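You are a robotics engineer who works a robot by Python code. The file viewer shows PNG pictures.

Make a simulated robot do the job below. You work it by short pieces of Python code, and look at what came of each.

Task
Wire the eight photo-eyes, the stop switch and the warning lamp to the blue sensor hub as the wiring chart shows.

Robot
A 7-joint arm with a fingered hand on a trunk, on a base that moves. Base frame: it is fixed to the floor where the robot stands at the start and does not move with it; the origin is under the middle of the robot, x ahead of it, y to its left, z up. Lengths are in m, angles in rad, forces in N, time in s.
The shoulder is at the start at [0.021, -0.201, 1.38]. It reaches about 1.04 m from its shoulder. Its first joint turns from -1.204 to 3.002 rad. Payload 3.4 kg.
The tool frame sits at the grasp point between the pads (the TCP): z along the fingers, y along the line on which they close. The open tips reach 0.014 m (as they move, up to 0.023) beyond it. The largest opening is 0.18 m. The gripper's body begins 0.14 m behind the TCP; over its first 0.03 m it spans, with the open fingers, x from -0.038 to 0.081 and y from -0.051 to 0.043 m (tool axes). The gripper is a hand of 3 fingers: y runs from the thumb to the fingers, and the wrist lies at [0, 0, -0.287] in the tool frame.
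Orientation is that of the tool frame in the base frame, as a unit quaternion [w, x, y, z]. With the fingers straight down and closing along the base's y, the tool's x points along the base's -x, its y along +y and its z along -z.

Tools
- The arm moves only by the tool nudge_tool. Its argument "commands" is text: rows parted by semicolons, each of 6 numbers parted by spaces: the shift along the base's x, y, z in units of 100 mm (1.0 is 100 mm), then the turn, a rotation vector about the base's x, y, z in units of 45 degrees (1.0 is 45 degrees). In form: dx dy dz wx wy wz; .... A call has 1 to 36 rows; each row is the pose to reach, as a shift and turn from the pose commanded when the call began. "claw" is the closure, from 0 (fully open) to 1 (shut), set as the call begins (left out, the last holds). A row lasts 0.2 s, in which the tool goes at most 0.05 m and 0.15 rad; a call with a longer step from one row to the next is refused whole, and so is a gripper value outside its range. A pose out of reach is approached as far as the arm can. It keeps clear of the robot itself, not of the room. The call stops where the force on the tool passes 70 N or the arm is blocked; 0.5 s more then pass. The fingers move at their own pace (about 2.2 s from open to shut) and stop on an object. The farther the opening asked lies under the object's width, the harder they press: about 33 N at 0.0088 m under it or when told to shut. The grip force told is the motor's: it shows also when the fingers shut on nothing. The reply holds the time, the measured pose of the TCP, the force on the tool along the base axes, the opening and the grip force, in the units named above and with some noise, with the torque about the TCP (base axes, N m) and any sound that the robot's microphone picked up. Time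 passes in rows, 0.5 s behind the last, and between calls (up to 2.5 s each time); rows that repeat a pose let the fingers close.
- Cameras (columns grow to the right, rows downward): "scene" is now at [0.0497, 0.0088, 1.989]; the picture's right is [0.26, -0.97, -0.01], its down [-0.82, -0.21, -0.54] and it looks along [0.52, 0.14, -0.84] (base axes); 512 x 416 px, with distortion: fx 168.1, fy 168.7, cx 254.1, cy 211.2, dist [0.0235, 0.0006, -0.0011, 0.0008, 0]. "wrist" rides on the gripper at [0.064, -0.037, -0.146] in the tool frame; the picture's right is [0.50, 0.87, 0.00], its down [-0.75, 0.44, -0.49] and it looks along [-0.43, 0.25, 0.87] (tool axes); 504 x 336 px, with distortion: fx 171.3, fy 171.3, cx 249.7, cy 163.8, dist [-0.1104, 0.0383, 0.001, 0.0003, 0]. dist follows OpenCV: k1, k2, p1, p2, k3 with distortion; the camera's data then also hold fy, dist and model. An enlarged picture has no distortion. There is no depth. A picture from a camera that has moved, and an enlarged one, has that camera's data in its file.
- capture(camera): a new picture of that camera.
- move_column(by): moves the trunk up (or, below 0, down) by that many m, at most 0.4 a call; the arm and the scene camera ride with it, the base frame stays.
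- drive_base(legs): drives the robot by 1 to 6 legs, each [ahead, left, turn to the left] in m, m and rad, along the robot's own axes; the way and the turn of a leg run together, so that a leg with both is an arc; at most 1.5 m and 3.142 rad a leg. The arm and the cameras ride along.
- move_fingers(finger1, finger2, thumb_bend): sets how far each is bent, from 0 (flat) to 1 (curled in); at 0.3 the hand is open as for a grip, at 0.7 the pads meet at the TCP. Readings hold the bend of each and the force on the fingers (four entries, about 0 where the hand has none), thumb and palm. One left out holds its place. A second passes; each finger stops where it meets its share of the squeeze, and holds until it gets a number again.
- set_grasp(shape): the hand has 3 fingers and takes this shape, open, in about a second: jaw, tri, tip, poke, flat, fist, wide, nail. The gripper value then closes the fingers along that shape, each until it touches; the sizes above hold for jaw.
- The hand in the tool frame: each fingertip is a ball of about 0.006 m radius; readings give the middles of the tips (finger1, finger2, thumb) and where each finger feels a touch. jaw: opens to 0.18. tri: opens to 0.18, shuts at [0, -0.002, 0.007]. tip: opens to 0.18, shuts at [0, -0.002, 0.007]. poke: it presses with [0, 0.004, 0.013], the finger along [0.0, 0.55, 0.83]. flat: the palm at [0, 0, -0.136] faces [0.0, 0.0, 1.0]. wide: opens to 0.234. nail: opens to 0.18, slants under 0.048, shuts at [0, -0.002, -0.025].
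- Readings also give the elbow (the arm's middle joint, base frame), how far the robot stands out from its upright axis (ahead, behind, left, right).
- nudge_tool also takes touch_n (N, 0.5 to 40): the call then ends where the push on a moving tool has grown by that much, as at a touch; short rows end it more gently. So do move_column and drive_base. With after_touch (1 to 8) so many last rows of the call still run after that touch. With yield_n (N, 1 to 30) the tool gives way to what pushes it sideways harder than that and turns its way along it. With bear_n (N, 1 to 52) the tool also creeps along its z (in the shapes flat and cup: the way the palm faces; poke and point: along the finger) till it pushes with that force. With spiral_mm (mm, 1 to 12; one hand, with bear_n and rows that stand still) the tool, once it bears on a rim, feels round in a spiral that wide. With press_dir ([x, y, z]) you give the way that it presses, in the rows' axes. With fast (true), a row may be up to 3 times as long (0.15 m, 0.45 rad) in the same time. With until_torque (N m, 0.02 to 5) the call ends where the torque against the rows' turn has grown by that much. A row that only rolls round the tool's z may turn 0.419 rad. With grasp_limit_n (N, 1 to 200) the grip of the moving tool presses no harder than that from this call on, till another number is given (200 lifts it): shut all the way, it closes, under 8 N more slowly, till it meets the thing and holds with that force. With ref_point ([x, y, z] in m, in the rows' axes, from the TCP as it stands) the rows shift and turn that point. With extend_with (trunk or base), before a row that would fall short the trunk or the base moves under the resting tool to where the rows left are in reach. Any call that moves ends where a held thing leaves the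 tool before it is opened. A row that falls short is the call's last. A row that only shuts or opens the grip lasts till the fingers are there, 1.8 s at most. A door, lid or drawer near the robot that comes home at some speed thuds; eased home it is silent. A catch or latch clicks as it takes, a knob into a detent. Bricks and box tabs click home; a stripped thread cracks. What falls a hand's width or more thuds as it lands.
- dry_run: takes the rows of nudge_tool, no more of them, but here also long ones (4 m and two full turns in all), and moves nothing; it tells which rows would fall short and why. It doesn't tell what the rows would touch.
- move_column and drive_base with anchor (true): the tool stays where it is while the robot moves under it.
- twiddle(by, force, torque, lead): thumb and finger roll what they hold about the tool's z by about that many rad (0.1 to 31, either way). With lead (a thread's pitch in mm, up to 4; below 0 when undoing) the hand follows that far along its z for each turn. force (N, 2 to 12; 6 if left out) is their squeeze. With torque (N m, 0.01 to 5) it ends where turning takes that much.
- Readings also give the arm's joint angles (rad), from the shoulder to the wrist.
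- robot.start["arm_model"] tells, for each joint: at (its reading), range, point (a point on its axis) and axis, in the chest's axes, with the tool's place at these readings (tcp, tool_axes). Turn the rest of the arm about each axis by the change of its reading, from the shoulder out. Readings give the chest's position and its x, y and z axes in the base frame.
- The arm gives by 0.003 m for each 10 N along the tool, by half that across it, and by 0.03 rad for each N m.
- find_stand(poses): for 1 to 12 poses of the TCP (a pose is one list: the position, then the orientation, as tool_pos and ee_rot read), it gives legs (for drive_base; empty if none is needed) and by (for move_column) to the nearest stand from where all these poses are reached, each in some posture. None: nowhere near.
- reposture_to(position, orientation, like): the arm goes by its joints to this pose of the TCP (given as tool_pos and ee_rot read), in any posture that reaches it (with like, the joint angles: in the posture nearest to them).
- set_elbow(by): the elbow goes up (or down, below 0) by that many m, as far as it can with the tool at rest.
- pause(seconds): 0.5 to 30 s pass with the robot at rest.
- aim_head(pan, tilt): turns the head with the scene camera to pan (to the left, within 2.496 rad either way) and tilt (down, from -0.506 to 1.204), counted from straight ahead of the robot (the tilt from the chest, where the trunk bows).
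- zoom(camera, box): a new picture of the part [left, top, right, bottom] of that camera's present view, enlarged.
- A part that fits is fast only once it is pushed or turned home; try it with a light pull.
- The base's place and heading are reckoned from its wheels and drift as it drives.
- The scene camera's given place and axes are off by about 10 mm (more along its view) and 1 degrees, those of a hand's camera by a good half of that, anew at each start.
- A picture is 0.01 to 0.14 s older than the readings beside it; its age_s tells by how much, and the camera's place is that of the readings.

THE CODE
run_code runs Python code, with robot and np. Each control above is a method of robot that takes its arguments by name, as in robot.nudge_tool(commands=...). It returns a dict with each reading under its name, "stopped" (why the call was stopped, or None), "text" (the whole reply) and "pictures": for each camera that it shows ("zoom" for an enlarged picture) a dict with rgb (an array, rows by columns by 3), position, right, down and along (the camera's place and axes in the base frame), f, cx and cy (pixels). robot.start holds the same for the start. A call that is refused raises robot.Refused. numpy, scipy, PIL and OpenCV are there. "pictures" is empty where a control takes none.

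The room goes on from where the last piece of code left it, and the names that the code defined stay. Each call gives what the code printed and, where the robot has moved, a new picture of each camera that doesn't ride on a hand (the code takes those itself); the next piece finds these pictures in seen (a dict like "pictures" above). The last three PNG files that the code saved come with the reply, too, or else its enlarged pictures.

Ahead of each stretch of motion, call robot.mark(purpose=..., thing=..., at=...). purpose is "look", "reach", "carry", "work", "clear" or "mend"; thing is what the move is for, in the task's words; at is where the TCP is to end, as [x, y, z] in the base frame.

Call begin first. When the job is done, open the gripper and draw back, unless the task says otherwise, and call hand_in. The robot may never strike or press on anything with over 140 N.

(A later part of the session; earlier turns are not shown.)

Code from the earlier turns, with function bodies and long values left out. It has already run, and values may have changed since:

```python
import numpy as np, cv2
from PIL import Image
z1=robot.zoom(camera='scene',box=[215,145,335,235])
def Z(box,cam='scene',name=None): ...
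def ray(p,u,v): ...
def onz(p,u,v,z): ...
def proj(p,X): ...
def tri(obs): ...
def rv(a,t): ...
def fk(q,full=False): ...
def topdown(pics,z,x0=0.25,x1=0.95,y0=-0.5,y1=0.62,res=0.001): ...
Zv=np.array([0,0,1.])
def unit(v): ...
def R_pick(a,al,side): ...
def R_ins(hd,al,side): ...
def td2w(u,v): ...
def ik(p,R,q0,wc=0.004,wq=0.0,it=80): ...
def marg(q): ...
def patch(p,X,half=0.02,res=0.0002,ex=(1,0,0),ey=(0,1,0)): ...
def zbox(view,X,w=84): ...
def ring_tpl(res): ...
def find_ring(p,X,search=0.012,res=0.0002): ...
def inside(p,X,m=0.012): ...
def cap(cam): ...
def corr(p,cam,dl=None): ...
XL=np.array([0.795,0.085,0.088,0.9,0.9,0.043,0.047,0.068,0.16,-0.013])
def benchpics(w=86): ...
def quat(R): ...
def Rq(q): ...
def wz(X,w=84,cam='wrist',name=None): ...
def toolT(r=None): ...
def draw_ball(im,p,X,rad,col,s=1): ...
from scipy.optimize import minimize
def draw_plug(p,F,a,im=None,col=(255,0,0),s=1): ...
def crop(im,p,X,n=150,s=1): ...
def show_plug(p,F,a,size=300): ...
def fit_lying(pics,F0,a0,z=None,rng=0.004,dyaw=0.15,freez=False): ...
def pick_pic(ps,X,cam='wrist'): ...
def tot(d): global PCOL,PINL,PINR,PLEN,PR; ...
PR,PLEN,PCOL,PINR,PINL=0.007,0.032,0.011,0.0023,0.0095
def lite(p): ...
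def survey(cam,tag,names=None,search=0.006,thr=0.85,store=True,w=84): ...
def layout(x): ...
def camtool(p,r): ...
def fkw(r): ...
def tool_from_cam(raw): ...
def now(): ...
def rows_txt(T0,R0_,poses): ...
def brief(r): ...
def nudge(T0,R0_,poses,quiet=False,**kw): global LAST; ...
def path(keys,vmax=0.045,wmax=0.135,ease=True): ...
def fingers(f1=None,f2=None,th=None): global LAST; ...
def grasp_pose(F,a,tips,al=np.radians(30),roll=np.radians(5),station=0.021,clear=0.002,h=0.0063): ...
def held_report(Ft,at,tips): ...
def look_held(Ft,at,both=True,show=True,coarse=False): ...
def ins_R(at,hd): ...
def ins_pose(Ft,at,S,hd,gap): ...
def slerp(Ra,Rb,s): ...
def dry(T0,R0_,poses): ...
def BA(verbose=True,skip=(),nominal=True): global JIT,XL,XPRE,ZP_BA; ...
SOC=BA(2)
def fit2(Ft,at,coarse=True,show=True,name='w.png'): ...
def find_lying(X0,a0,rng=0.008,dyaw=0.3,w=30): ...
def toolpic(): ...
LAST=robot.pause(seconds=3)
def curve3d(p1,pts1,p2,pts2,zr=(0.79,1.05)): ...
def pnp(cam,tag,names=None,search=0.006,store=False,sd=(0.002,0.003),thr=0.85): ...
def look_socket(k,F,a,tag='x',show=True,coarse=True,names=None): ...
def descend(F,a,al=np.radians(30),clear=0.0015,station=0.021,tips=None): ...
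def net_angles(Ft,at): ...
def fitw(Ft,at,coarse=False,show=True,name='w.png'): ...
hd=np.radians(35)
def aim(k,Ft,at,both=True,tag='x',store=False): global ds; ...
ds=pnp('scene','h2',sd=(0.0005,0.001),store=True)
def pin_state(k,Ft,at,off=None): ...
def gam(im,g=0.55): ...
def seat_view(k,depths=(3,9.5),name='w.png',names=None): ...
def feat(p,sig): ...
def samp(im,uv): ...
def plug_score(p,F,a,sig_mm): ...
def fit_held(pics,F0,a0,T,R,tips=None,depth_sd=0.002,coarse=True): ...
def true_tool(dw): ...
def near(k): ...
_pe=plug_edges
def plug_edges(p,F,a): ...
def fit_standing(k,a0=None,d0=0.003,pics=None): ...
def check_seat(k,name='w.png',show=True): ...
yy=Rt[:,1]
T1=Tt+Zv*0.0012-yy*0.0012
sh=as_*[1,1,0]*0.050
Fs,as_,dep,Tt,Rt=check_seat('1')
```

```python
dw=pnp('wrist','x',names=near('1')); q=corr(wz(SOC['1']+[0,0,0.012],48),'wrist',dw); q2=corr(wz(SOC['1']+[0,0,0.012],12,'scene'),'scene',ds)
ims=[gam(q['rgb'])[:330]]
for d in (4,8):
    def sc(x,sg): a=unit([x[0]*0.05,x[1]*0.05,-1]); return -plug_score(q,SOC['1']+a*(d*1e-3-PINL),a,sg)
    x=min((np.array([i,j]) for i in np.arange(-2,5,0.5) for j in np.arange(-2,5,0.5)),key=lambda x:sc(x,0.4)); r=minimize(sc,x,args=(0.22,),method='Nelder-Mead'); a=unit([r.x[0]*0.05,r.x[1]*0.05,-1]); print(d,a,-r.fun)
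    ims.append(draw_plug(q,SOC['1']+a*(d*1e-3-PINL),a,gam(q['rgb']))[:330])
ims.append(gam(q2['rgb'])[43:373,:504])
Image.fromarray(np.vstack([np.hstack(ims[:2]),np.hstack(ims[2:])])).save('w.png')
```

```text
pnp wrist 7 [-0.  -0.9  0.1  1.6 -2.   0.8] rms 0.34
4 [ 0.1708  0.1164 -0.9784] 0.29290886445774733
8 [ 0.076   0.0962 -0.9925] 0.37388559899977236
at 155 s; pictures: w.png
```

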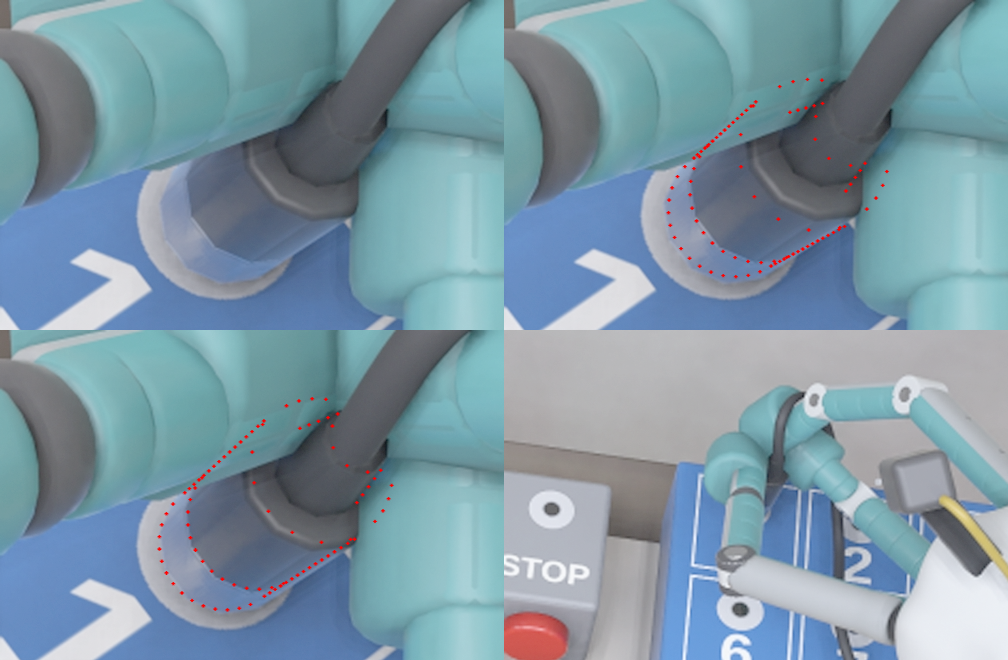

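```python
Tt,Rt=true_tool(dw); sh=np.array([0.003,0.004,0])
nudge(Tt,Rt,[(Tt+sh*0.5,Rt),(Tt+sh,Rt)]+[(Tt+sh-Zv*h,Rt) for h in np.arange(0.001,0.0081,0.001)],touch_n=9); print(LAST['fingertips'])
Fs,as_,dep,Tt,Rt=check_seat('1')
```

```text
t: 157.6 | tool_pos: [0.8091, 0.1929, 0.899] | force: [3.5, 3.5, 3.5] | ft_torque: [0.06, 0.01, -0.06] | grip_force: 10.0 | bend: [0.72, 0.73, 0.65] | finger forces: [0.0, 0.1, 0.1, 0.0, 0.1, 0.1] | joint angles: [1.801, 0.709, -2.08, 1.588, -2.225, 0.251, -0.689]
   joints allow a turn about the tool's z of: [5.585, -3.142]
[[0.002, -0.008, 0.0072], [0.0056, 0.0028, 0.0062], [0.0003, -0.0138, 0.0048]]
   pnp wrist 7 [-1.   0.1  0.2 -0.9 -2.7 -0.7] rms 0.43
   standing in 1 depth mm 8.4 axis [ 0.083  0.081 -0.993] lean 6.7 score [0.39, 0.26]
   in hand F [-0.0289 -0.0052  0.0166] a [-0.773  -0.0114  0.6343] tilt 39.4 stations [29.8 33.3 29.9] radii [12.7 15.8 13. ]
   contact angles toward tips (f1,f2,thumb) [-66. -54. -34.]
at 158 s; pictures: scene, w.png
```

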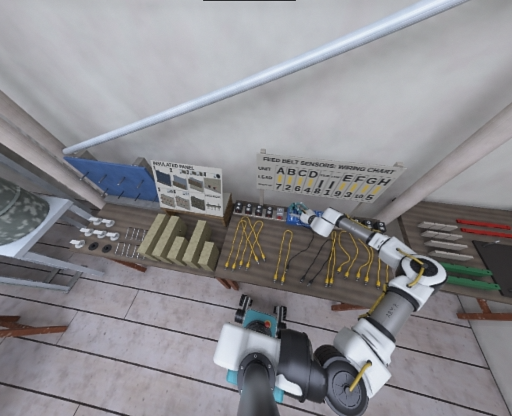

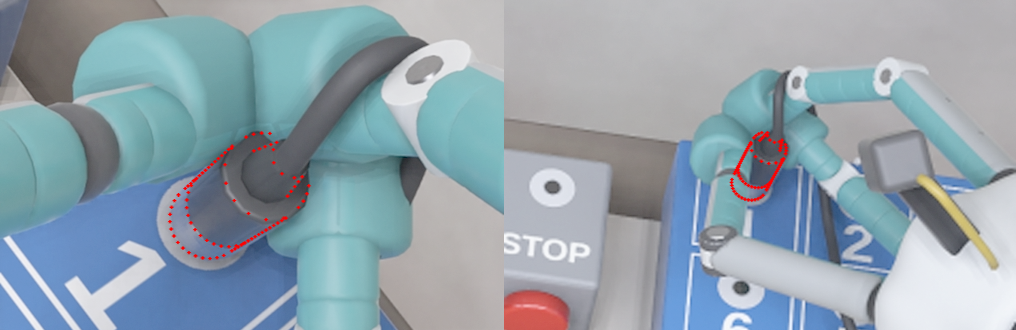

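```python
def lat_force(r=None):
    f=np.array((r or LAST).get('mean force') or (r or LAST)['force']); h=np.array([np.cos(hd),np.sin(hd),0]); return np.array([f@h,f@np.cross(Zv,h),f[2]])
h=np.array([np.cos(hd),np.sin(hd),0]); yy=Rt[:,1]
robot.mark(purpose='mend',thing='black lead in hub port 1',at=Tt.tolist())
nudge(Tt,Rt,[(Tt-h*0.003+Zv*0.002,Rt),(Tt-h*0.005+Zv*0.003+yy*0.002,Rt)])
fingers(0.70,0.70,0.60)
Fs,as_,dep,Tt,Rt=check_seat('1')
```

```text
t: 158.4 | tool_pos: [0.8076, 0.1889, 0.9003] | force: [4.0, 5.9, 0.8] | ft_torque: [0.05, -0.02, -0.07] | grip_force: 10.0 | bend: [0.72, 0.73, 0.65] | finger forces: [0.0, 0.1, 0.0, 0.0, 0.0, 0.1] | joint angles: [1.806, 0.721, -2.084, 1.599, -2.225, 0.253, -0.695]
   joints allow a turn about the tool's z of: [5.585, -3.142]
t: 159.7 | tool_pos: [0.8055, 0.185, 0.899] | force: [0.3, -1.1, 0.9] | mean force: [1.85, 1.64, 0.39] | ft_torque: [-0.04, 0.0, 0.0] | grip_force: 0.6 | bend: [0.69, 0.68, 0.6] | finger forces: [0.2, 1.3, 0.0, 0.0, 0.0, 0.0] | joint angles: [1.81, 0.724, -2.091, 1.604, -2.224, 0.255, -0.696]
   touch: [-, [-0.0078, -0.0023, 0.0104], -]
   tips [[0.0066, 0.0044, 0.0077], [-0.0092, 0.0026, 0.0088], [0.0003, -0.0293, 0.0062]] gap 0.0195
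   pnp wrist 7 [-0.9 -0.1  1.3 -0.1 -3.4 -1.6] rms 0.34
   standing in 1 depth mm 4.9 axis [-0.065 -0.054 -0.996] lean 4.9 score [0.49, 0.39]
   in hand F [-0.0219 -0.0095  0.0216] a [-0.8817  0.0089  0.4717] tilt 28.1 stations [31.5 17.1 27. ] radii [14.3 13.4 19.8]
   contact angles toward tips (f1,f2,thumb) [-2. 18. 15.]
at 160 s; pictures: scene, w.png
```

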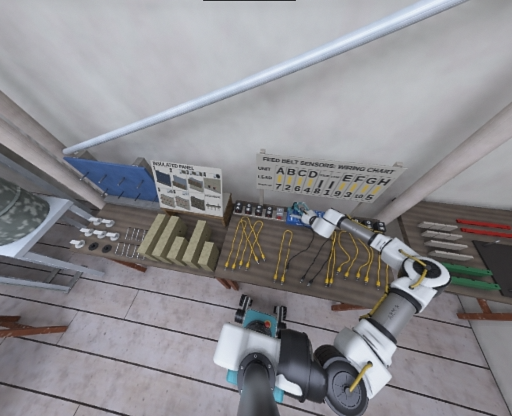

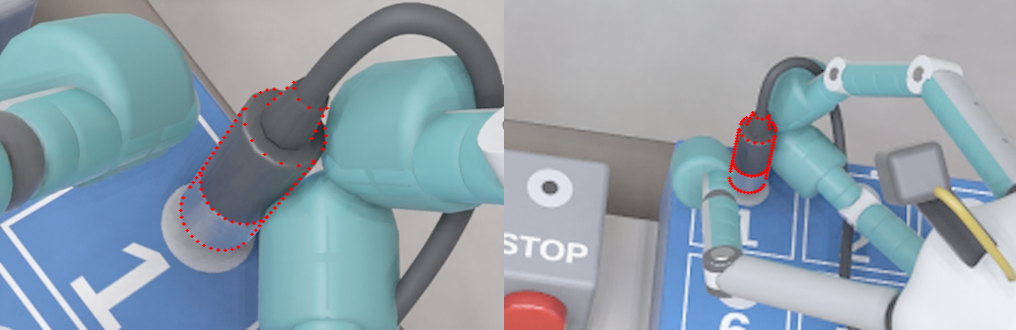

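```python
Rn=R_ins(hd,np.radians(33),-1); Pc=SOC['1']+Zv*(0.0045+0.0235)
Tn=Pc-Rn@np.array([0,-0.0105,0.0075]); print((Tn-Tt)*1000)
robot.mark(purpose='reach',thing='black lead in hub port 1',at=Tn.tolist())
nudge(Tt,Rt,[((Tn+Tt)/2,Rn),(Tn,Rn)])
T,R=now(); nudge(T,R,[(T,R)]*6,claw=1.0,grasp_limit_n=15); print(LAST['fingertips'],lat_force())
Fs,as_,dep,Tt,Rt=check_seat('1')
```

```text
[ 0.0879 -1.0421 -2.5842]
t: 160.9 | tool_pos: [0.8051, 0.1848, 0.8978] | force: [0.0, 1.2, 0.7] | ft_torque: [0.0, -0.03, -0.03] | grip_force: 0.0 | bend: [0.7, 0.7, 0.6] | finger forces: [0.0, 0.0, 0.1, 0.1, 0.1, 0.1] | joint angles: [1.803, 0.724, -2.086, 1.6, -2.227, 0.253, -0.696]
   joints allow a turn about the tool's z of: [5.585, -3.142]
t: 162.5 | tool_pos: [0.8057, 0.1839, 0.8976] | force: [-0.2, -1.1, -0.1] | mean force: [-0.13, -0.69, 0.4] | ft_torque: [-0.04, -0.02, 0.0] | grip_force: 11.0 | bend: [0.7, 0.71, 0.63] | finger forces: [0.1, 0.0, 0.0, 0.0, 10.9, 0.1] | joint angles: [1.803, 0.724, -2.086, 1.6, -2.229, 0.255, -0.696]
   touch: [-, -, [-0.0002, -0.018, 0.0071]]
   joints allow a turn about the tool's z of: [5.585, -3.142]
[[0.0038, 0.0027, 0.0082], [-0.0024, 0.0009, 0.0085], [0.0004, -0.0198, 0.0065]] [-0.5023 -0.4906  0.4   ]
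   pnp wrist 7 [-0.1 -0.3  0.1  1.2 -2.2 -0. ] rms 0.39
   standing in 1 depth mm 5.3 axis [-0.087 -0.025 -0.996] lean 5.2 score [0.33, 0.25]
   in hand F [-0.0196 -0.0102  0.0205] a [-0.8811 -0.0281  0.4721] tilt 28.2 stations [26.8 21.1 23.9] radii [12.2 10.8 10.7]
   contact angles toward tips (f1,f2,thumb) [-1. 18. 15.]
at 163 s; pictures: scene, w.png
```

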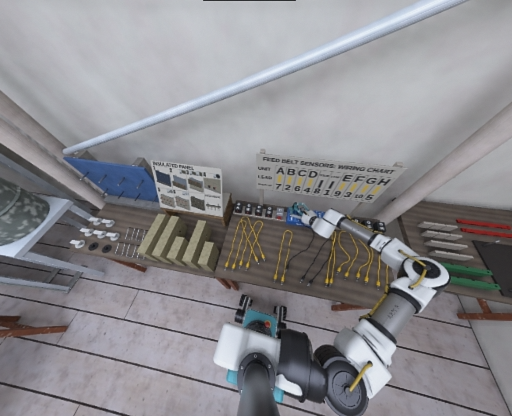

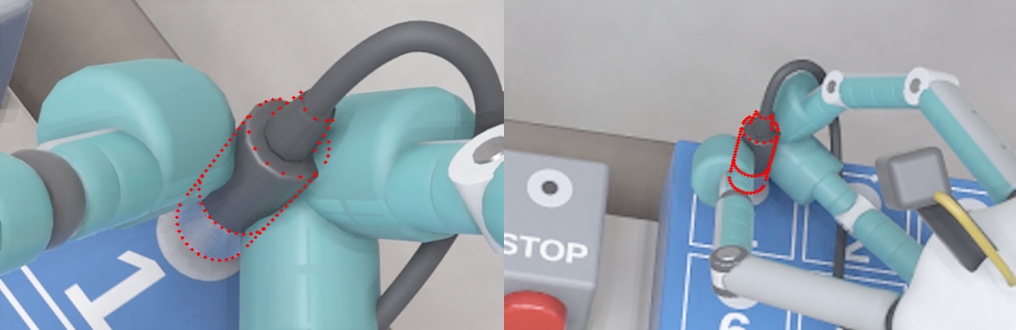

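```python
left=np.cross(Zv,h)
def step(d,n=4,**kw):
    T,R=now(); r=nudge(T,R,[(T+d,R)]*n,quiet=True,**kw); return lat_force(r)
robot.mark(purpose='work',thing='black lead into hub port 1',at=(Tt-Zv*0.006).tolist())
T00=Tt.copy(); cmd=np.zeros(3); ims=[]
d=np.array([-0.0022,-0.0006,0])+(-0.0006*h-0.0012*Zv)
for i in range(6):
    f=step(d); cmd+=d; dw=pnp('wrist','x',names=near('1')); Tt,Rt=true_tool(dw); dd=Tt-T00
    print(i,'cmd h,l,z',np.round([cmd@h*1e3,cmd@left*1e3,cmd[2]*1e3],1),'true',np.round([dd@h*1e3,dd@left*1e3,dd[2]*1e3],1),'F',f.round(1),'grip',LAST['grip_force'],LAST['fingertips'],[l for l in LAST['text'].split('\n') if 'heard' in l or 'stopped' in l])
    ims.append(gam(corr(wz(SOC['1']+[0,0,0.02],72),'wrist',dw)['rgb'])[:330,40:460])
    if f[2]>12 or LAST['grip_force']<6: break
    d=-0.0015*Zv-0.0007*h*(1 if i<3 else 0.5)+(f[0]*h+f[1]*left)*0.0004
ims+= [ims[0]*0]*6
Image.fromarray(np.vstack([np.hstack(ims[:3]),np.hstack(ims[3:6])])).save('w.png')
```

```text
pnp wrist 7 [ 0.1 -0.1  0.3  0.8 -2.4 -0.1] rms 0.35
0 cmd h,l,z [-2.7  0.8 -1.2] true [-2.3  0.9 -0.4] F [ 0.4 -1.1  0.7] grip 10.7 [[0.0049, 0.0012, 0.0078], [-0.0024, 0.0009, 0.0085], [0.0003, -0.0206, 0.0061]] []
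   pnp wrist 7 [-0.  -0.8 -0.1  1.  -1.8  0.4] rms 0.41
1 cmd h,l,z [-3.3  0.3 -2.7] true [-3.4  0.9 -1.2] F [ 0.6 -0.9  3.5] grip 15.6 [[0.0049, 0.0012, 0.0078], [-0.0017, 0.0014, 0.0074], [0.0003, -0.0199, 0.006]] []
   pnp wrist 7 [-0.1 -0.8 -0.1  1.  -1.9  0.3] rms 0.37
2 cmd h,l,z [-3.8 -0.  -4.2] true [-3.5  0.8 -1.4] F [ 0.4 -0.7  4.2] grip 15.4 [[0.0049, 0.0012, 0.0078], [-0.0017, 0.0014, 0.0074], [0.0003, -0.0199, 0.006]] []
   pnp wrist 7 [-1.   0.4  0.8  0.2 -2.2 -1.3] rms 0.35
3 cmd h,l,z [-4.3 -0.3 -5.7] true [-3.7  1.  -2. ] F [-0.1 -0.4  6.8] grip 14.9 [[0.0059, 0.0008, 0.0082], [-0.0011, 0.0009, 0.0071], [0.0003, -0.0199, 0.006]] []
   pnp wrist 7 [ 0.1 -0.2  1.1  0.5 -3.2 -1.1] rms 0.28
4 cmd h,l,z [-4.7 -0.5 -7.2] true [-4.8  0.8 -2.6] F [ 0.1 -0.1  8.2] grip 15.2 [[0.0059, 0.0008, 0.0082], [-0.0011, 0.0009, 0.0071], [0.0003, -0.0199, 0.006]] []
   pnp wrist 7 [ 0.  -0.2  1.1  0.5 -3.3 -1.2] rms 0.28
5 cmd h,l,z [-5.  -0.5 -8.7] true [-4.7  1.  -2.8] F [-0.4 -0.4  9.1] grip 14.8 [[0.0059, 0.0008, 0.0082], [-0.0011, 0.0009, 0.0071], [0.0003, -0.0199, 0.006]] []
at 168 s; pictures: scene, w.png
```

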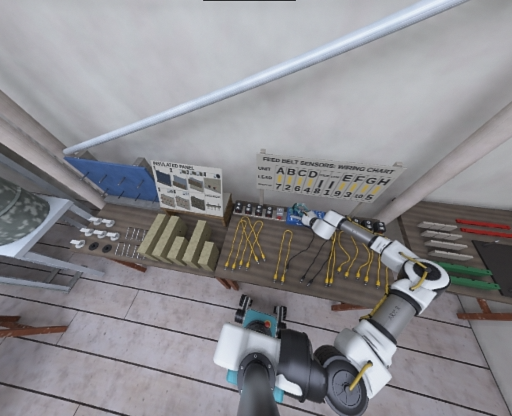

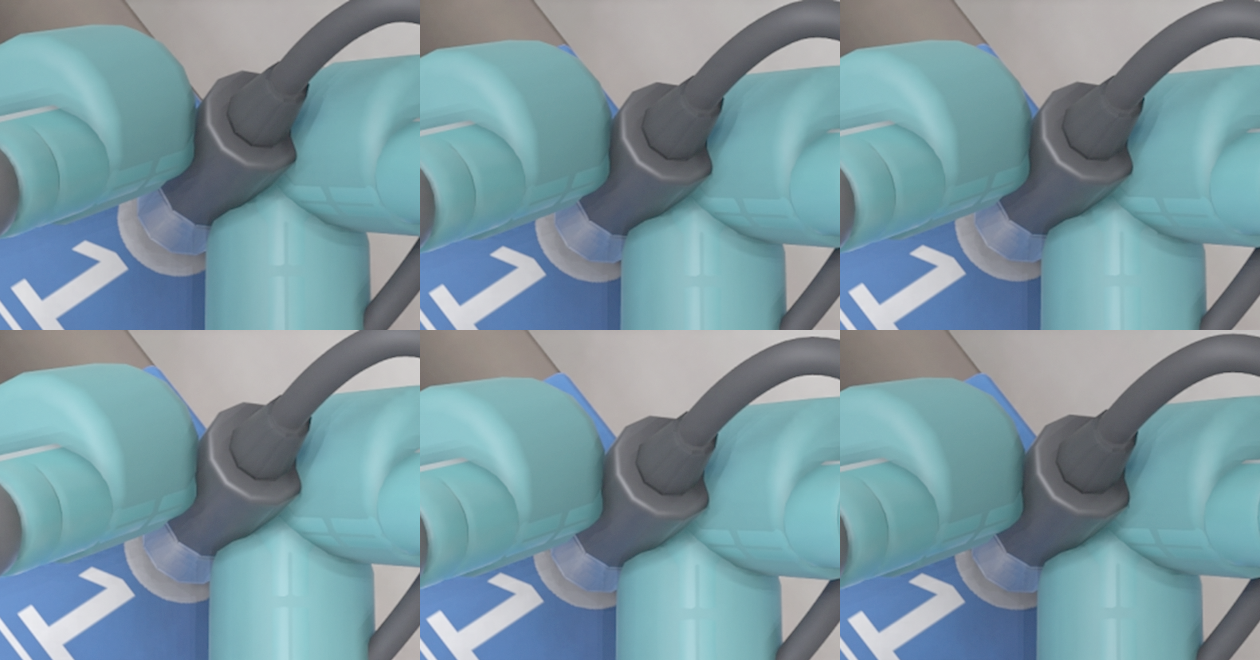

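```python
ims=[]
for i in range(6):
    d=-0.002*Zv-0.0004*h+(f[0]*h+f[1]*left)*0.0005
    f=step(d,grasp_limit_n=22); cmd+=d; dw=pnp('wrist','x',names=near('1')); Tt,Rt=true_tool(dw); dd=Tt-T00
    print(i,'cmd h,l,z',np.round([cmd@h*1e3,cmd@left*1e3,cmd[2]*1e3],1),'true',np.round([dd@h*1e3,dd@left*1e3,dd[2]*1e3],1),'F',f.round(1),'grip',LAST['grip_force'],LAST['fingertips'],[l for l in LAST['text'].split('\n') if 'heard' in l or 'stopped' in l])
    ims.append(gam(corr(wz(SOC['1']+[0,0,0.02],72),'wrist',dw)['rgb'])[:330,40:460])
    if f[2]>18 or LAST['grip_force']<8 or 'heard' in LAST['text']: break
ims+= [ims[0]*0]*6
Image.fromarray(np.vstack([np.hstack(ims[:3]),np.hstack(ims[3:6])])).save('w.png')
```

```text
pnp wrist 7 [-0.7  0.9 -0.7 -0.4 -2.6 -1.3] rms 0.37
0 cmd h,l,z [ -5.6  -0.7 -10.7] true [-4.8  1.1 -3.7] F [-0.4  0.5 10.3] grip 21.6 [[0.0059, 0.0008, 0.0082], [-0.0003, 0.0002, 0.007], [0.0004, -0.0195, 0.0046]] []
   pnp wrist 7 [-1.5  0.8  0.7  0.7 -3.5  0.5] rms 0.34
1 cmd h,l,z [ -6.2  -0.5 -12.7] true [-5.3  1.3 -5.1] F [ 0.4  0.9 12.4] grip 22.3 [[0.0063, 0.0009, 0.0081], [0.0014, 0.0008, 0.0073], [0.0004, -0.0195, 0.0046]] []
   pnp wrist 6 [-1.1  1.3  0.7 -0.4 -1.2 -1. ] rms 0.33
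2 cmd h,l,z [ -6.4   0.  -14.7] true [ -9.7  -1.1 -12.8] F [-3.1 -1.6  7.1] grip 0.0 [[0.0088, 0.0024, 0.0103], [0.0004, -0.0001, 0.0084], [0.0, -0.0076, 0.0045]] []
at 172 s; pictures: scene, w.png
```

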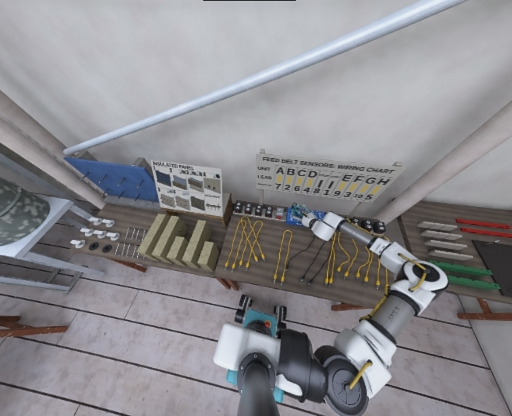

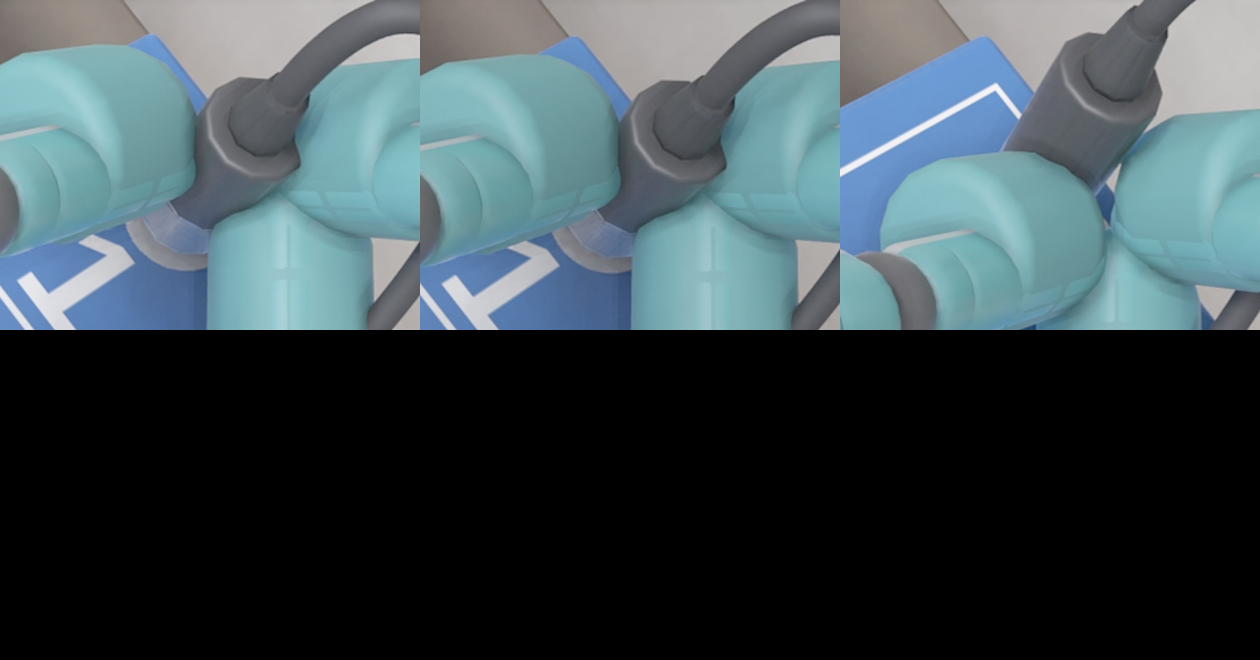

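```python
robot.mark(purpose='mend',thing='black lead in hub port 1',at=(Tt+Zv*0.016).tolist())
T,R=now(); nudge(T,R,[(T+Zv*0.008-h*0.002,R),(T+Zv*0.018-h*0.003,R)],grasp_limit_n=12)
fingers(0.70,0.70,0.59)
Fs,as_,dep,Tt,Rt=check_seat('1')
```

```text
stopped: stopped in row 1: the held thing left the tool; the commanded pose is now the measured one | t: 172.9 | tool_pos: [0.7972, 0.1798, 0.8838] | force: [-3.6, -2.5, 4.1] | ft_torque: [-0.03, 0.0, -0.01] | grip_force: 2.9 | bend: [0.68, 0.71, 0.7] | finger forces: [0.1, 0.0, 0.0, 0.1, 0.1, 0.0] | joint angles: [1.745, 0.757, -2.032, 1.623, -2.285, 0.281, -0.689]
   joints allow a turn about the tool's z of: [5.585, -3.142]
   stopped in row 1: the held thing left the tool; the commanded pose is now the measured one
t: 174.7 | tool_pos: [0.7996, 0.1764, 0.8846] | force: [0.4, -4.2, 4.0] | mean force: [1.14, -2.93, 1.57] | ft_torque: [-0.11, -0.01, 0.0] | grip_force: 3.8 | bend: [0.69, 0.71, 0.67] | finger forces: [0.0, 0.0, 0.0, 0.1, 5.8, 0.0] | joint angles: [1.749, 0.757, -2.033, 1.621, -2.283, 0.279, -0.691]
   touch: [-, -, [0.0042, -0.0089, 0.0109]]
   tips [[0.0082, 0.0007, 0.0076], [-0.0011, 0.0046, 0.0062], [0.0002, -0.0074, 0.0049]] gap 0.0
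   pnp wrist 5 [-0.7 -0.1  1.2  1.4 -1.9  0.8] rms 0.19
   standing in 1 depth mm 4.8 axis [ 0.001 -0.073 -0.997] lean 4.2 score [0.32, 0.32]
   in hand F [-0.0043 -0.0132  0.0216] a [-0.8599  0.0597  0.5069] tilt 30.5 stations [17.   9.5 12. ] radii [16.  21.8 13.7]
   contact angles toward tips (f1,f2,thumb) [25. 37. 58.]
at 175 s; pictures: scene, w.png
```

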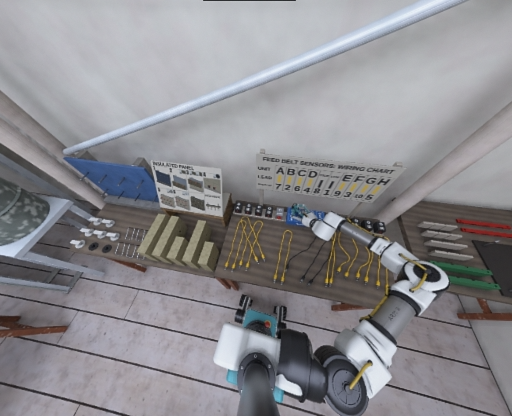

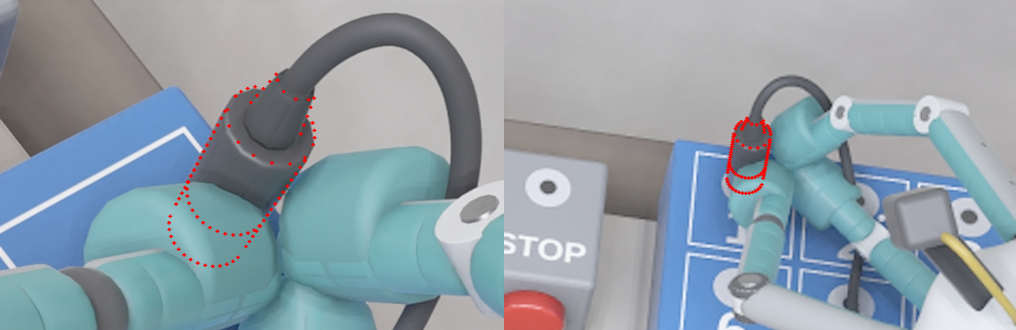

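```python
T,R=now(); nudge(T,R,[(T+Zv*0.005-h*0.004,R),(T+Zv*0.012-h*0.008,R),(T+Zv*0.016-h*0.010,R)])
if LAST['bend'][2]>0.62: fingers(0.70,0.70,0.59)
Fs,as_,dep,Tt,Rt=check_seat('1')
dw=pnp('wrist','x',names=near('1')); q=corr(wz(SOC['1']+[0,0,0.008],40),'wrist',dw); q2=corr(wz(SOC['1']+[0,0,0.012],10,'scene'),'scene',ds)
Image.fromarray(np.hstack([gam(q['rgb'])[:330],gam(q2['rgb'])[43:373]])).save('s.png')
```

```text
t: 175.9 | tool_pos: [0.7922, 0.1738, 0.8997] | force: [-0.7, -0.2, -0.2] | ft_torque: [-0.01, 0.0, 0.03] | grip_force: 0.0 | bend: [0.7, 0.7, 0.59] | finger forces: [0.0, 0.0, 0.1, 0.0, 0.1, 0.0] | joint angles: [1.785, 0.787, -2.046, 1.665, -2.257, 0.29, -0.705]
   joints allow a turn about the tool's z of: [5.585, -3.142]
   pnp wrist 8 [ 0.1 -0.3  1.3  0.5 -1.2 -0.8] rms 0.39
   standing in 1 depth mm 5.9 axis [-0.024  0.048 -0.999] lean 3.1 score [0.55, 0.46]
   in hand F [-0.0125 -0.0107  0.0375] a [-0.8341 -0.0511  0.5493] tilt 33.3 stations [32.8 24.1 25.4] radii [18.8 24.5 28. ]
   contact angles toward tips (f1,f2,thumb) [55. 61. 59.]
   pnp wrist 8 [ 0.1 -0.3  1.3  0.4 -1.3 -0.8] rms 0.3
at 198 s; pictures: scene, w.png, s.png
```

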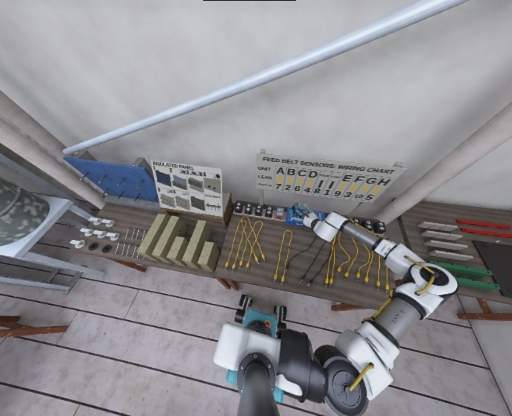

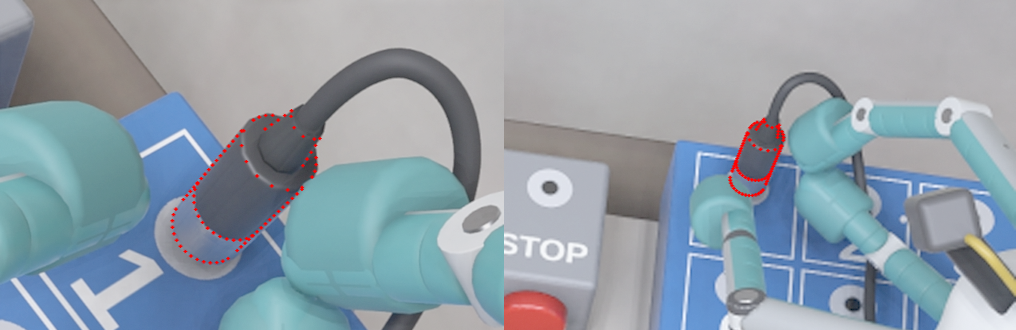

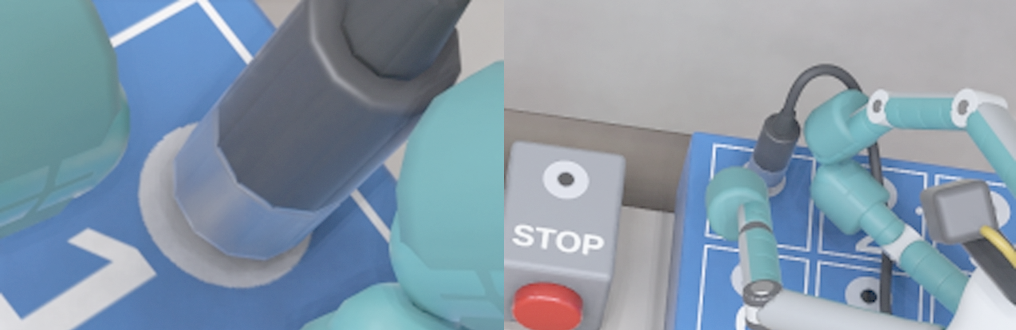

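```python
T,R=true_tool(dw)
pw_=corr(Z([0,60,504,336],'wrist'),'wrist',dw); ps_=corr(wz(T-R[:,2]*0.06,40,'scene'),'scene',ds); pc_=corr(cap('wrist'),'wrist',dw)
print(pw_['rgb'].shape)
Image.fromarray(np.hstack([np.pad(pc_['rgb'],((0,80),(0,0),(0,0))),ps_['rgb']])).resize((1524,624),Image.LANCZOS).save('w.png')
cs=corr(Z([245,140,415,215]),'scene',ds); Image.fromarray(cs['rgb']).resize((1024,832),Image.LANCZOS).save('s.png')
```

```text
(332, 504, 3)
at 204 s; pictures: w.png, s.png
```

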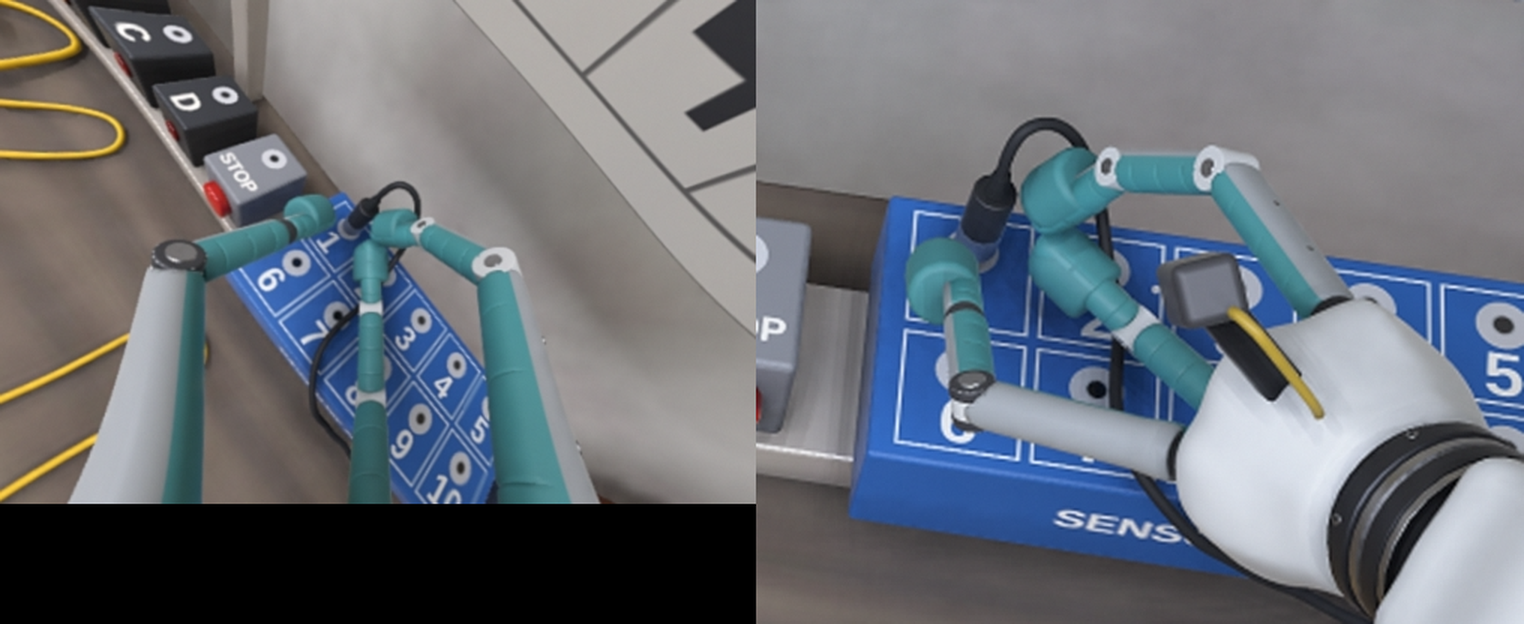

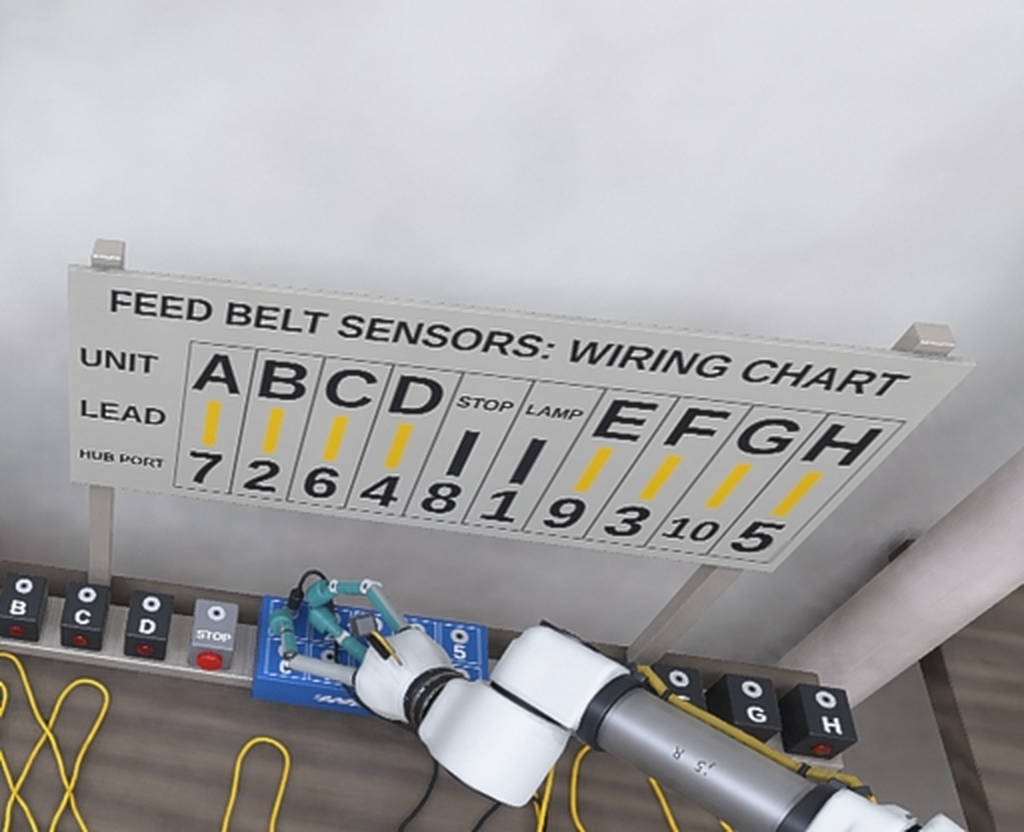

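```python
for n,(a_,b_) in dict(f1_knuckle=((493,261),(1207,167)),f1_distal=((421,225),(1107,166)),th_knuckle=((178,253),(969,383))).items():
    X,e=tri([(pc_,a_[0]/1.5-0.17,a_[1]/1.5-0.17),(ps_,(b_[0]-756)/1.5,b_[1]/1.5)]); print(n,R.T@(X-T),round(e,4))
zc=corr(z1['pictures']['zoom'],'scene')
ex=np.array([np.cos(XL[2]),np.sin(XL[2]),0]); ey=np.array([-np.sin(XL[2]),np.cos(XL[2]),0]); c0=np.array([XL[0],XL[1],0])
for n,(a_,b_) in dict(BL=((56,187),(73,482)),BR=((440,237),(773,571)),TL=((32,73),(68,266)),TR=((495,123),(976,364))).items():
    X,e=tri([(zc,*a_),(cs,b_[0]/2-0.25,b_[1]/2-0.25)]); print(n,X,round(e,4),'local',(X-c0)@ex,(X-c0)@ey)
# bottom edge from the wrist picture against the head camera's plane through that edge
o1,d1=ray(cs,73/2,482/2); _,d2=ray(cs,773/2,571/2); n_=np.cross(d1,d2)
for u,v in ((455,0),(560,118),(755,335)):
    o,d=ray(pc_,u/1.5,v/1.5); X=o+d*((o1-o)@n_)/(d@n_); print(X,(X-c0)@ex)
```

```text
f1_knuckle [ 0.0475  0.02   -0.0669] 0.0
f1_distal [ 0.0323  0.0109 -0.0201] 0.0003
th_knuckle [ 0.0059 -0.0686 -0.0742] 0.0002
BL [0.7964 0.4321 1.0255] 0.0018 local 0.009793168670786143 0.3232378263872122
BR [ 0.8771 -0.2224  0.9916] 0.0 local 0.03686158807211852 -0.33562814534797947
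TL [0.8194 0.4404 1.2567] 0.0009 local 0.033370554528152595 0.32970216825070264
TR [ 0.8761 -0.2202  1.2536] 0.0 local 0.036039259796538645 -0.3333901345562617
[0.8323 0.2339 0.9986] 0.029371239926930706
[0.8378 0.1674 0.9987] 0.029482365950919815
[0.8473 0.0583 0.9984] 0.0300271600566492
at 204 s; pictures: none, as the robot has not moved
```

```python
EX,EY,C0=ex,ey,c0
def R_press(hh,tau):
    x=np.array([np.cos(hh),np.sin(hh),0]); R=np.stack([x,np.cross(-Zv,x),-Zv],1); return rv(-EY,tau)@R
def hand_pts(r):
    P=[]
    for az in (30,150,-90):
        u=np.array([np.cos(np.radians(az)),np.sin(np.radians(az)),0]); k=u*(0.047+0.7*r)+[0,0,-0.066-0.25*r]; b=u*0.033+[0,0,-0.14]
        P+=[(k+(b-k)*t,0.008) for t in np.linspace(0,1,8)]
    P+=[(np.array([0.068,-0.039,-0.152]),0.018)]+[(np.array([0,0,z]),0.05) for z in (-0.16,-0.2,-0.24)]+[(np.array([0,0,-0.287]),0.08)]
    return P
def chart_gap(T,R,r=0.022):
    g=1
    for p_,rad in hand_pts(r):
        X=T+R@p_; dx=0.029-(X-C0)@EX; dz=max(0.998-X[2],0); dy=max(abs((X-C0)@EY)-0.335,0)
        g=min(g,(np.linalg.norm([max(dx,0),dz,dy]) if (dx>0 or dz>0 or dy>0) else dx)-rad)
    return g
Pn=Fs-as_*(PLEN+0.0085)
for hh in (35,50,65,90,112):
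    print(hh,[(t,round(chart_gap(Pn-R_press(np.radians(hh),np.radians(t))[:,2]*0.007,R_press(np.radians(hh),np.radians(t)))*1000)) for t in (10,14,18,22,26)])
Rp=R_press(np.radians(40),np.radians(21)); Tp=Pn-Rp[:,2]*0.007
T0,R0_=true_tool(dw); Rm_=slerp(R0_,Rp,0.5)
poses=path([(T0,R0_),(T0+Zv*0.014+h*0.002,slerp(R0_,Rp,0.15)),(Pn-Rm_[:,2]*0.012+Zv*0.002,Rm_),(Tp,Rp)],vmax=0.015,wmax=0.13)
r=robot.dry_run(commands=rows_txt(T0,R0_,poses)); print(len(poses),r['text'][:200],[round(chart_gap(*p_)*1000) for p_ in poses])
```

```text
35 [(10, -22), (14, -21), (18, -15), (22, -8), (26, -2)]
50 [(10, -20), (14, -19), (18, -13), (22, -6), (26, 0)]
65 [(10, -14), (14, -8), (18, -7), (22, 0), (26, 6)]
90 [(10, -1), (14, 6), (18, 11), (22, 17), (26, 23)]
112 [(10, -7), (14, -5), (18, 1), (22, 7), (26, 13)]
8 every row is in reach
fingertips at the last pose, as now bent (base frame): [[0.813, 0.195, 0.911], [0.804, 0.187, 0.908], [0.788, 0.217, 0.902]] [45, 36, 25, 15, 6, -2, -7, -10]
at 208 s; pictures: scene
```

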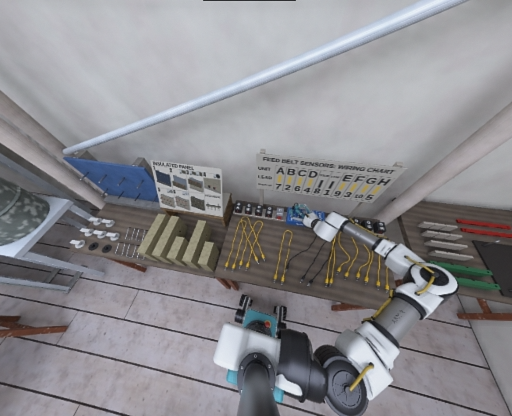

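```python
Rp=R_press(np.radians(98),np.radians(16)); Tp=Pn-Rp[:,2]*0.007
keys=[(T0,R0_),(T0+Zv*0.03-h*0.008,slerp(R0_,Rp,0.2)),(Tp+Zv*0.046-EX*0.02,slerp(R0_,Rp,0.75)),(Tp+Zv*0.036-EX*0.006,Rp),(Tp+Zv*0.015-EX*0.002,Rp)]
poses=path(keys,vmax=0.025,wmax=0.135); gaps=[round(chart_gap(*p_,r=0.021)*1000) for p_ in poses]
r=robot.dry_run(commands=rows_txt(T0,R0_,poses)); print(len(poses),r['text'][:200],gaps,chart_gap(Tp,Rp))
if 'every row is in reach' in r['text'] and min(gaps)>=3:
    robot.mark(purpose='reach',thing='black lead in hub port 1',at=Tp.tolist())
    nudge(T0,R0_,poses,claw=0.84,grasp_limit_n=10); print(LAST['fingertips'])
    dw=pnp('wrist','p1',names=near('1'),store=True); Tt,Rt=true_tool(dw); print((Tt-Tp)*1000)
    q=corr(wz(Pn,120),'wrist',dw); q2=corr(wz(Pn,40,'scene'),'scene',ds)
    Image.fromarray(np.hstack([draw_plug(q,Fs,as_,gam(q['rgb'],0.7))[:330],q2['rgb'][43:373]])).save('w.png')
```

```text
13 every row is in reach
fingertips at the last pose, as now bent (base frame): [[0.807, 0.2, 0.924], [0.808, 0.188, 0.925], [0.775, 0.189, 0.915]] [48, 46, 43, 39, 36, 33, 32, 31, 30, 28, 18, 12, 11] 0.00942988677188308
t: 214.9 | tool_pos: [0.8014, 0.1927, 0.9314] | force: [-0.9, -0.9, 0.6] | ft_torque: [0.03, -0.02, 0.01] | grip_force: 0.0 | bend: [0.64, 0.63, 0.64] | finger forces: [0.0, 0.0, 0.0, 0.1, 0.0, 0.0] | joint angles: [1.95, 0.309, -2.157, 1.096, -1.237, 1.065, -2.587]
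   joints allow a turn about the tool's z of: [5.585, -0.349]
[[0.0183, 0.0105, 0.0086], [-0.018, 0.0103, 0.0071], [0.0, -0.0202, 0.0087]]
   pnp wrist 8 [ 0.9 -1.4 -0.5 -0.2  0.4  0.2] rms 0.26
[-2.8384 -0.2408 14.2063]
at 215 s; pictures: scene, w.png
```

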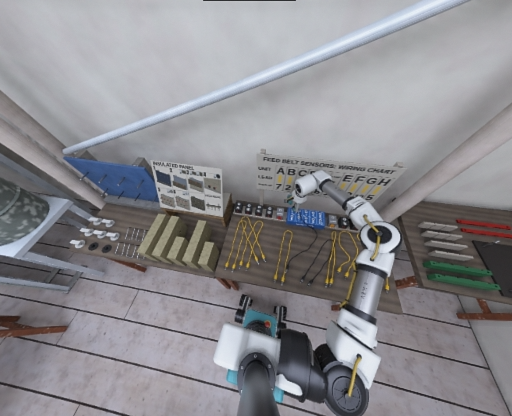

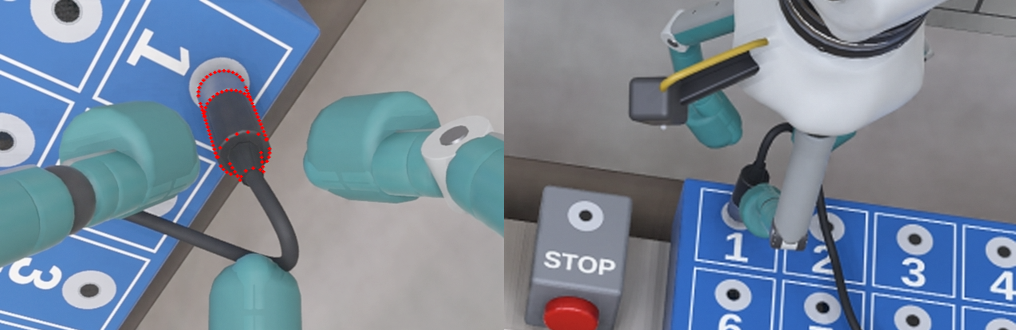

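```python
q=corr(wz(Pn-Zv*0.02,84),'wrist',dw); Fs,as_,dep=fit_standing('1',pics=[q])
Pn=Fs-as_*(PLEN+0.0085); Tp=Pn-Rt[:,2]*0.0078
nudge(Tt,Rt,path([(Tt,Rt),(Tp,Rt)],vmax=0.008))
T,R=now(); nudge(T,R,[(T,R)]*4,claw=1.0,grasp_limit_n=10); print(LAST['fingertips'])
dw=pnp('wrist','x',names=near('1')); Tt,Rt=true_tool(dw); q=corr(wz(Pn-Zv*0.015,84),'wrist',dw); Fs,as_,dep=fit_standing('1',pics=[q]); held_report(Rt.T@(Fs-Tt),Rt.T@as_,LAST['fingertips'])
Image.fromarray(np.hstack([gam(q['rgb'],0.7)[:330],draw_plug(q,Fs,as_,gam(q['rgb'],0.7))[:330]])).save('w.png')
```

```text
standing in 1 depth mm 6.2 axis [-0.036  0.056 -0.998] lean 3.8 score [0.56]
t: 215.7 | tool_pos: [0.8056, 0.1934, 0.9181] | force: [-0.2, 0.3, 1.3] | ft_torque: [-0.01, -0.02, 0.0] | grip_force: 0.1 | bend: [0.64, 0.64, 0.64] | finger forces: [0.0, 0.0, 0.1, 0.1, 0.0, 0.0] | joint angles: [1.925, 0.302, -2.157, 1.077, -1.244, 1.052, -2.592]
   joints allow a turn about the tool's z of: [5.585, -0.349]
t: 217.4 | tool_pos: [0.8044, 0.1921, 0.9172] | force: [-2.2, -0.4, -0.3] | mean force: [-0.48, -0.14, 0.82] | ft_torque: [-0.02, 0.1, 0.02] | grip_force: 6.9 | bend: [0.68, 0.7, 0.69] | finger forces: [6.5, 4.4, 0.0, 0.0, 8.9, 0.0] | joint angles: [1.923, 0.302, -2.157, 1.077, -1.243, 1.052, -2.594]
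   touch: [[0.0052, 0.0028, 0.0075], [-0.0014, 0.0025, 0.0069], [0.0025, -0.008, 0.014]]
   joints allow a turn about the tool's z of: [5.585, -0.349]
[[0.008, 0.0052, 0.0081], [-0.0043, 0.0025, 0.0065], [0.0006, -0.0079, 0.0074]]
   pnp wrist 6 [ 0.2 -2.2 -0.5  2.9 -0.7 -0.3] rms 0.48
   standing in 1 depth mm 6.5 axis [-0.087  0.024 -0.996] lean 5.2 score [0.39]
   in hand F [ 0.0036 -0.012   0.0469] a [ 0.0516 -0.3523  0.9345] tilt 69.1 stations [42.1 43.3 38.5] radii [ 7.   5.7 10.1]
at 217 s; pictures: scene, w.png
```

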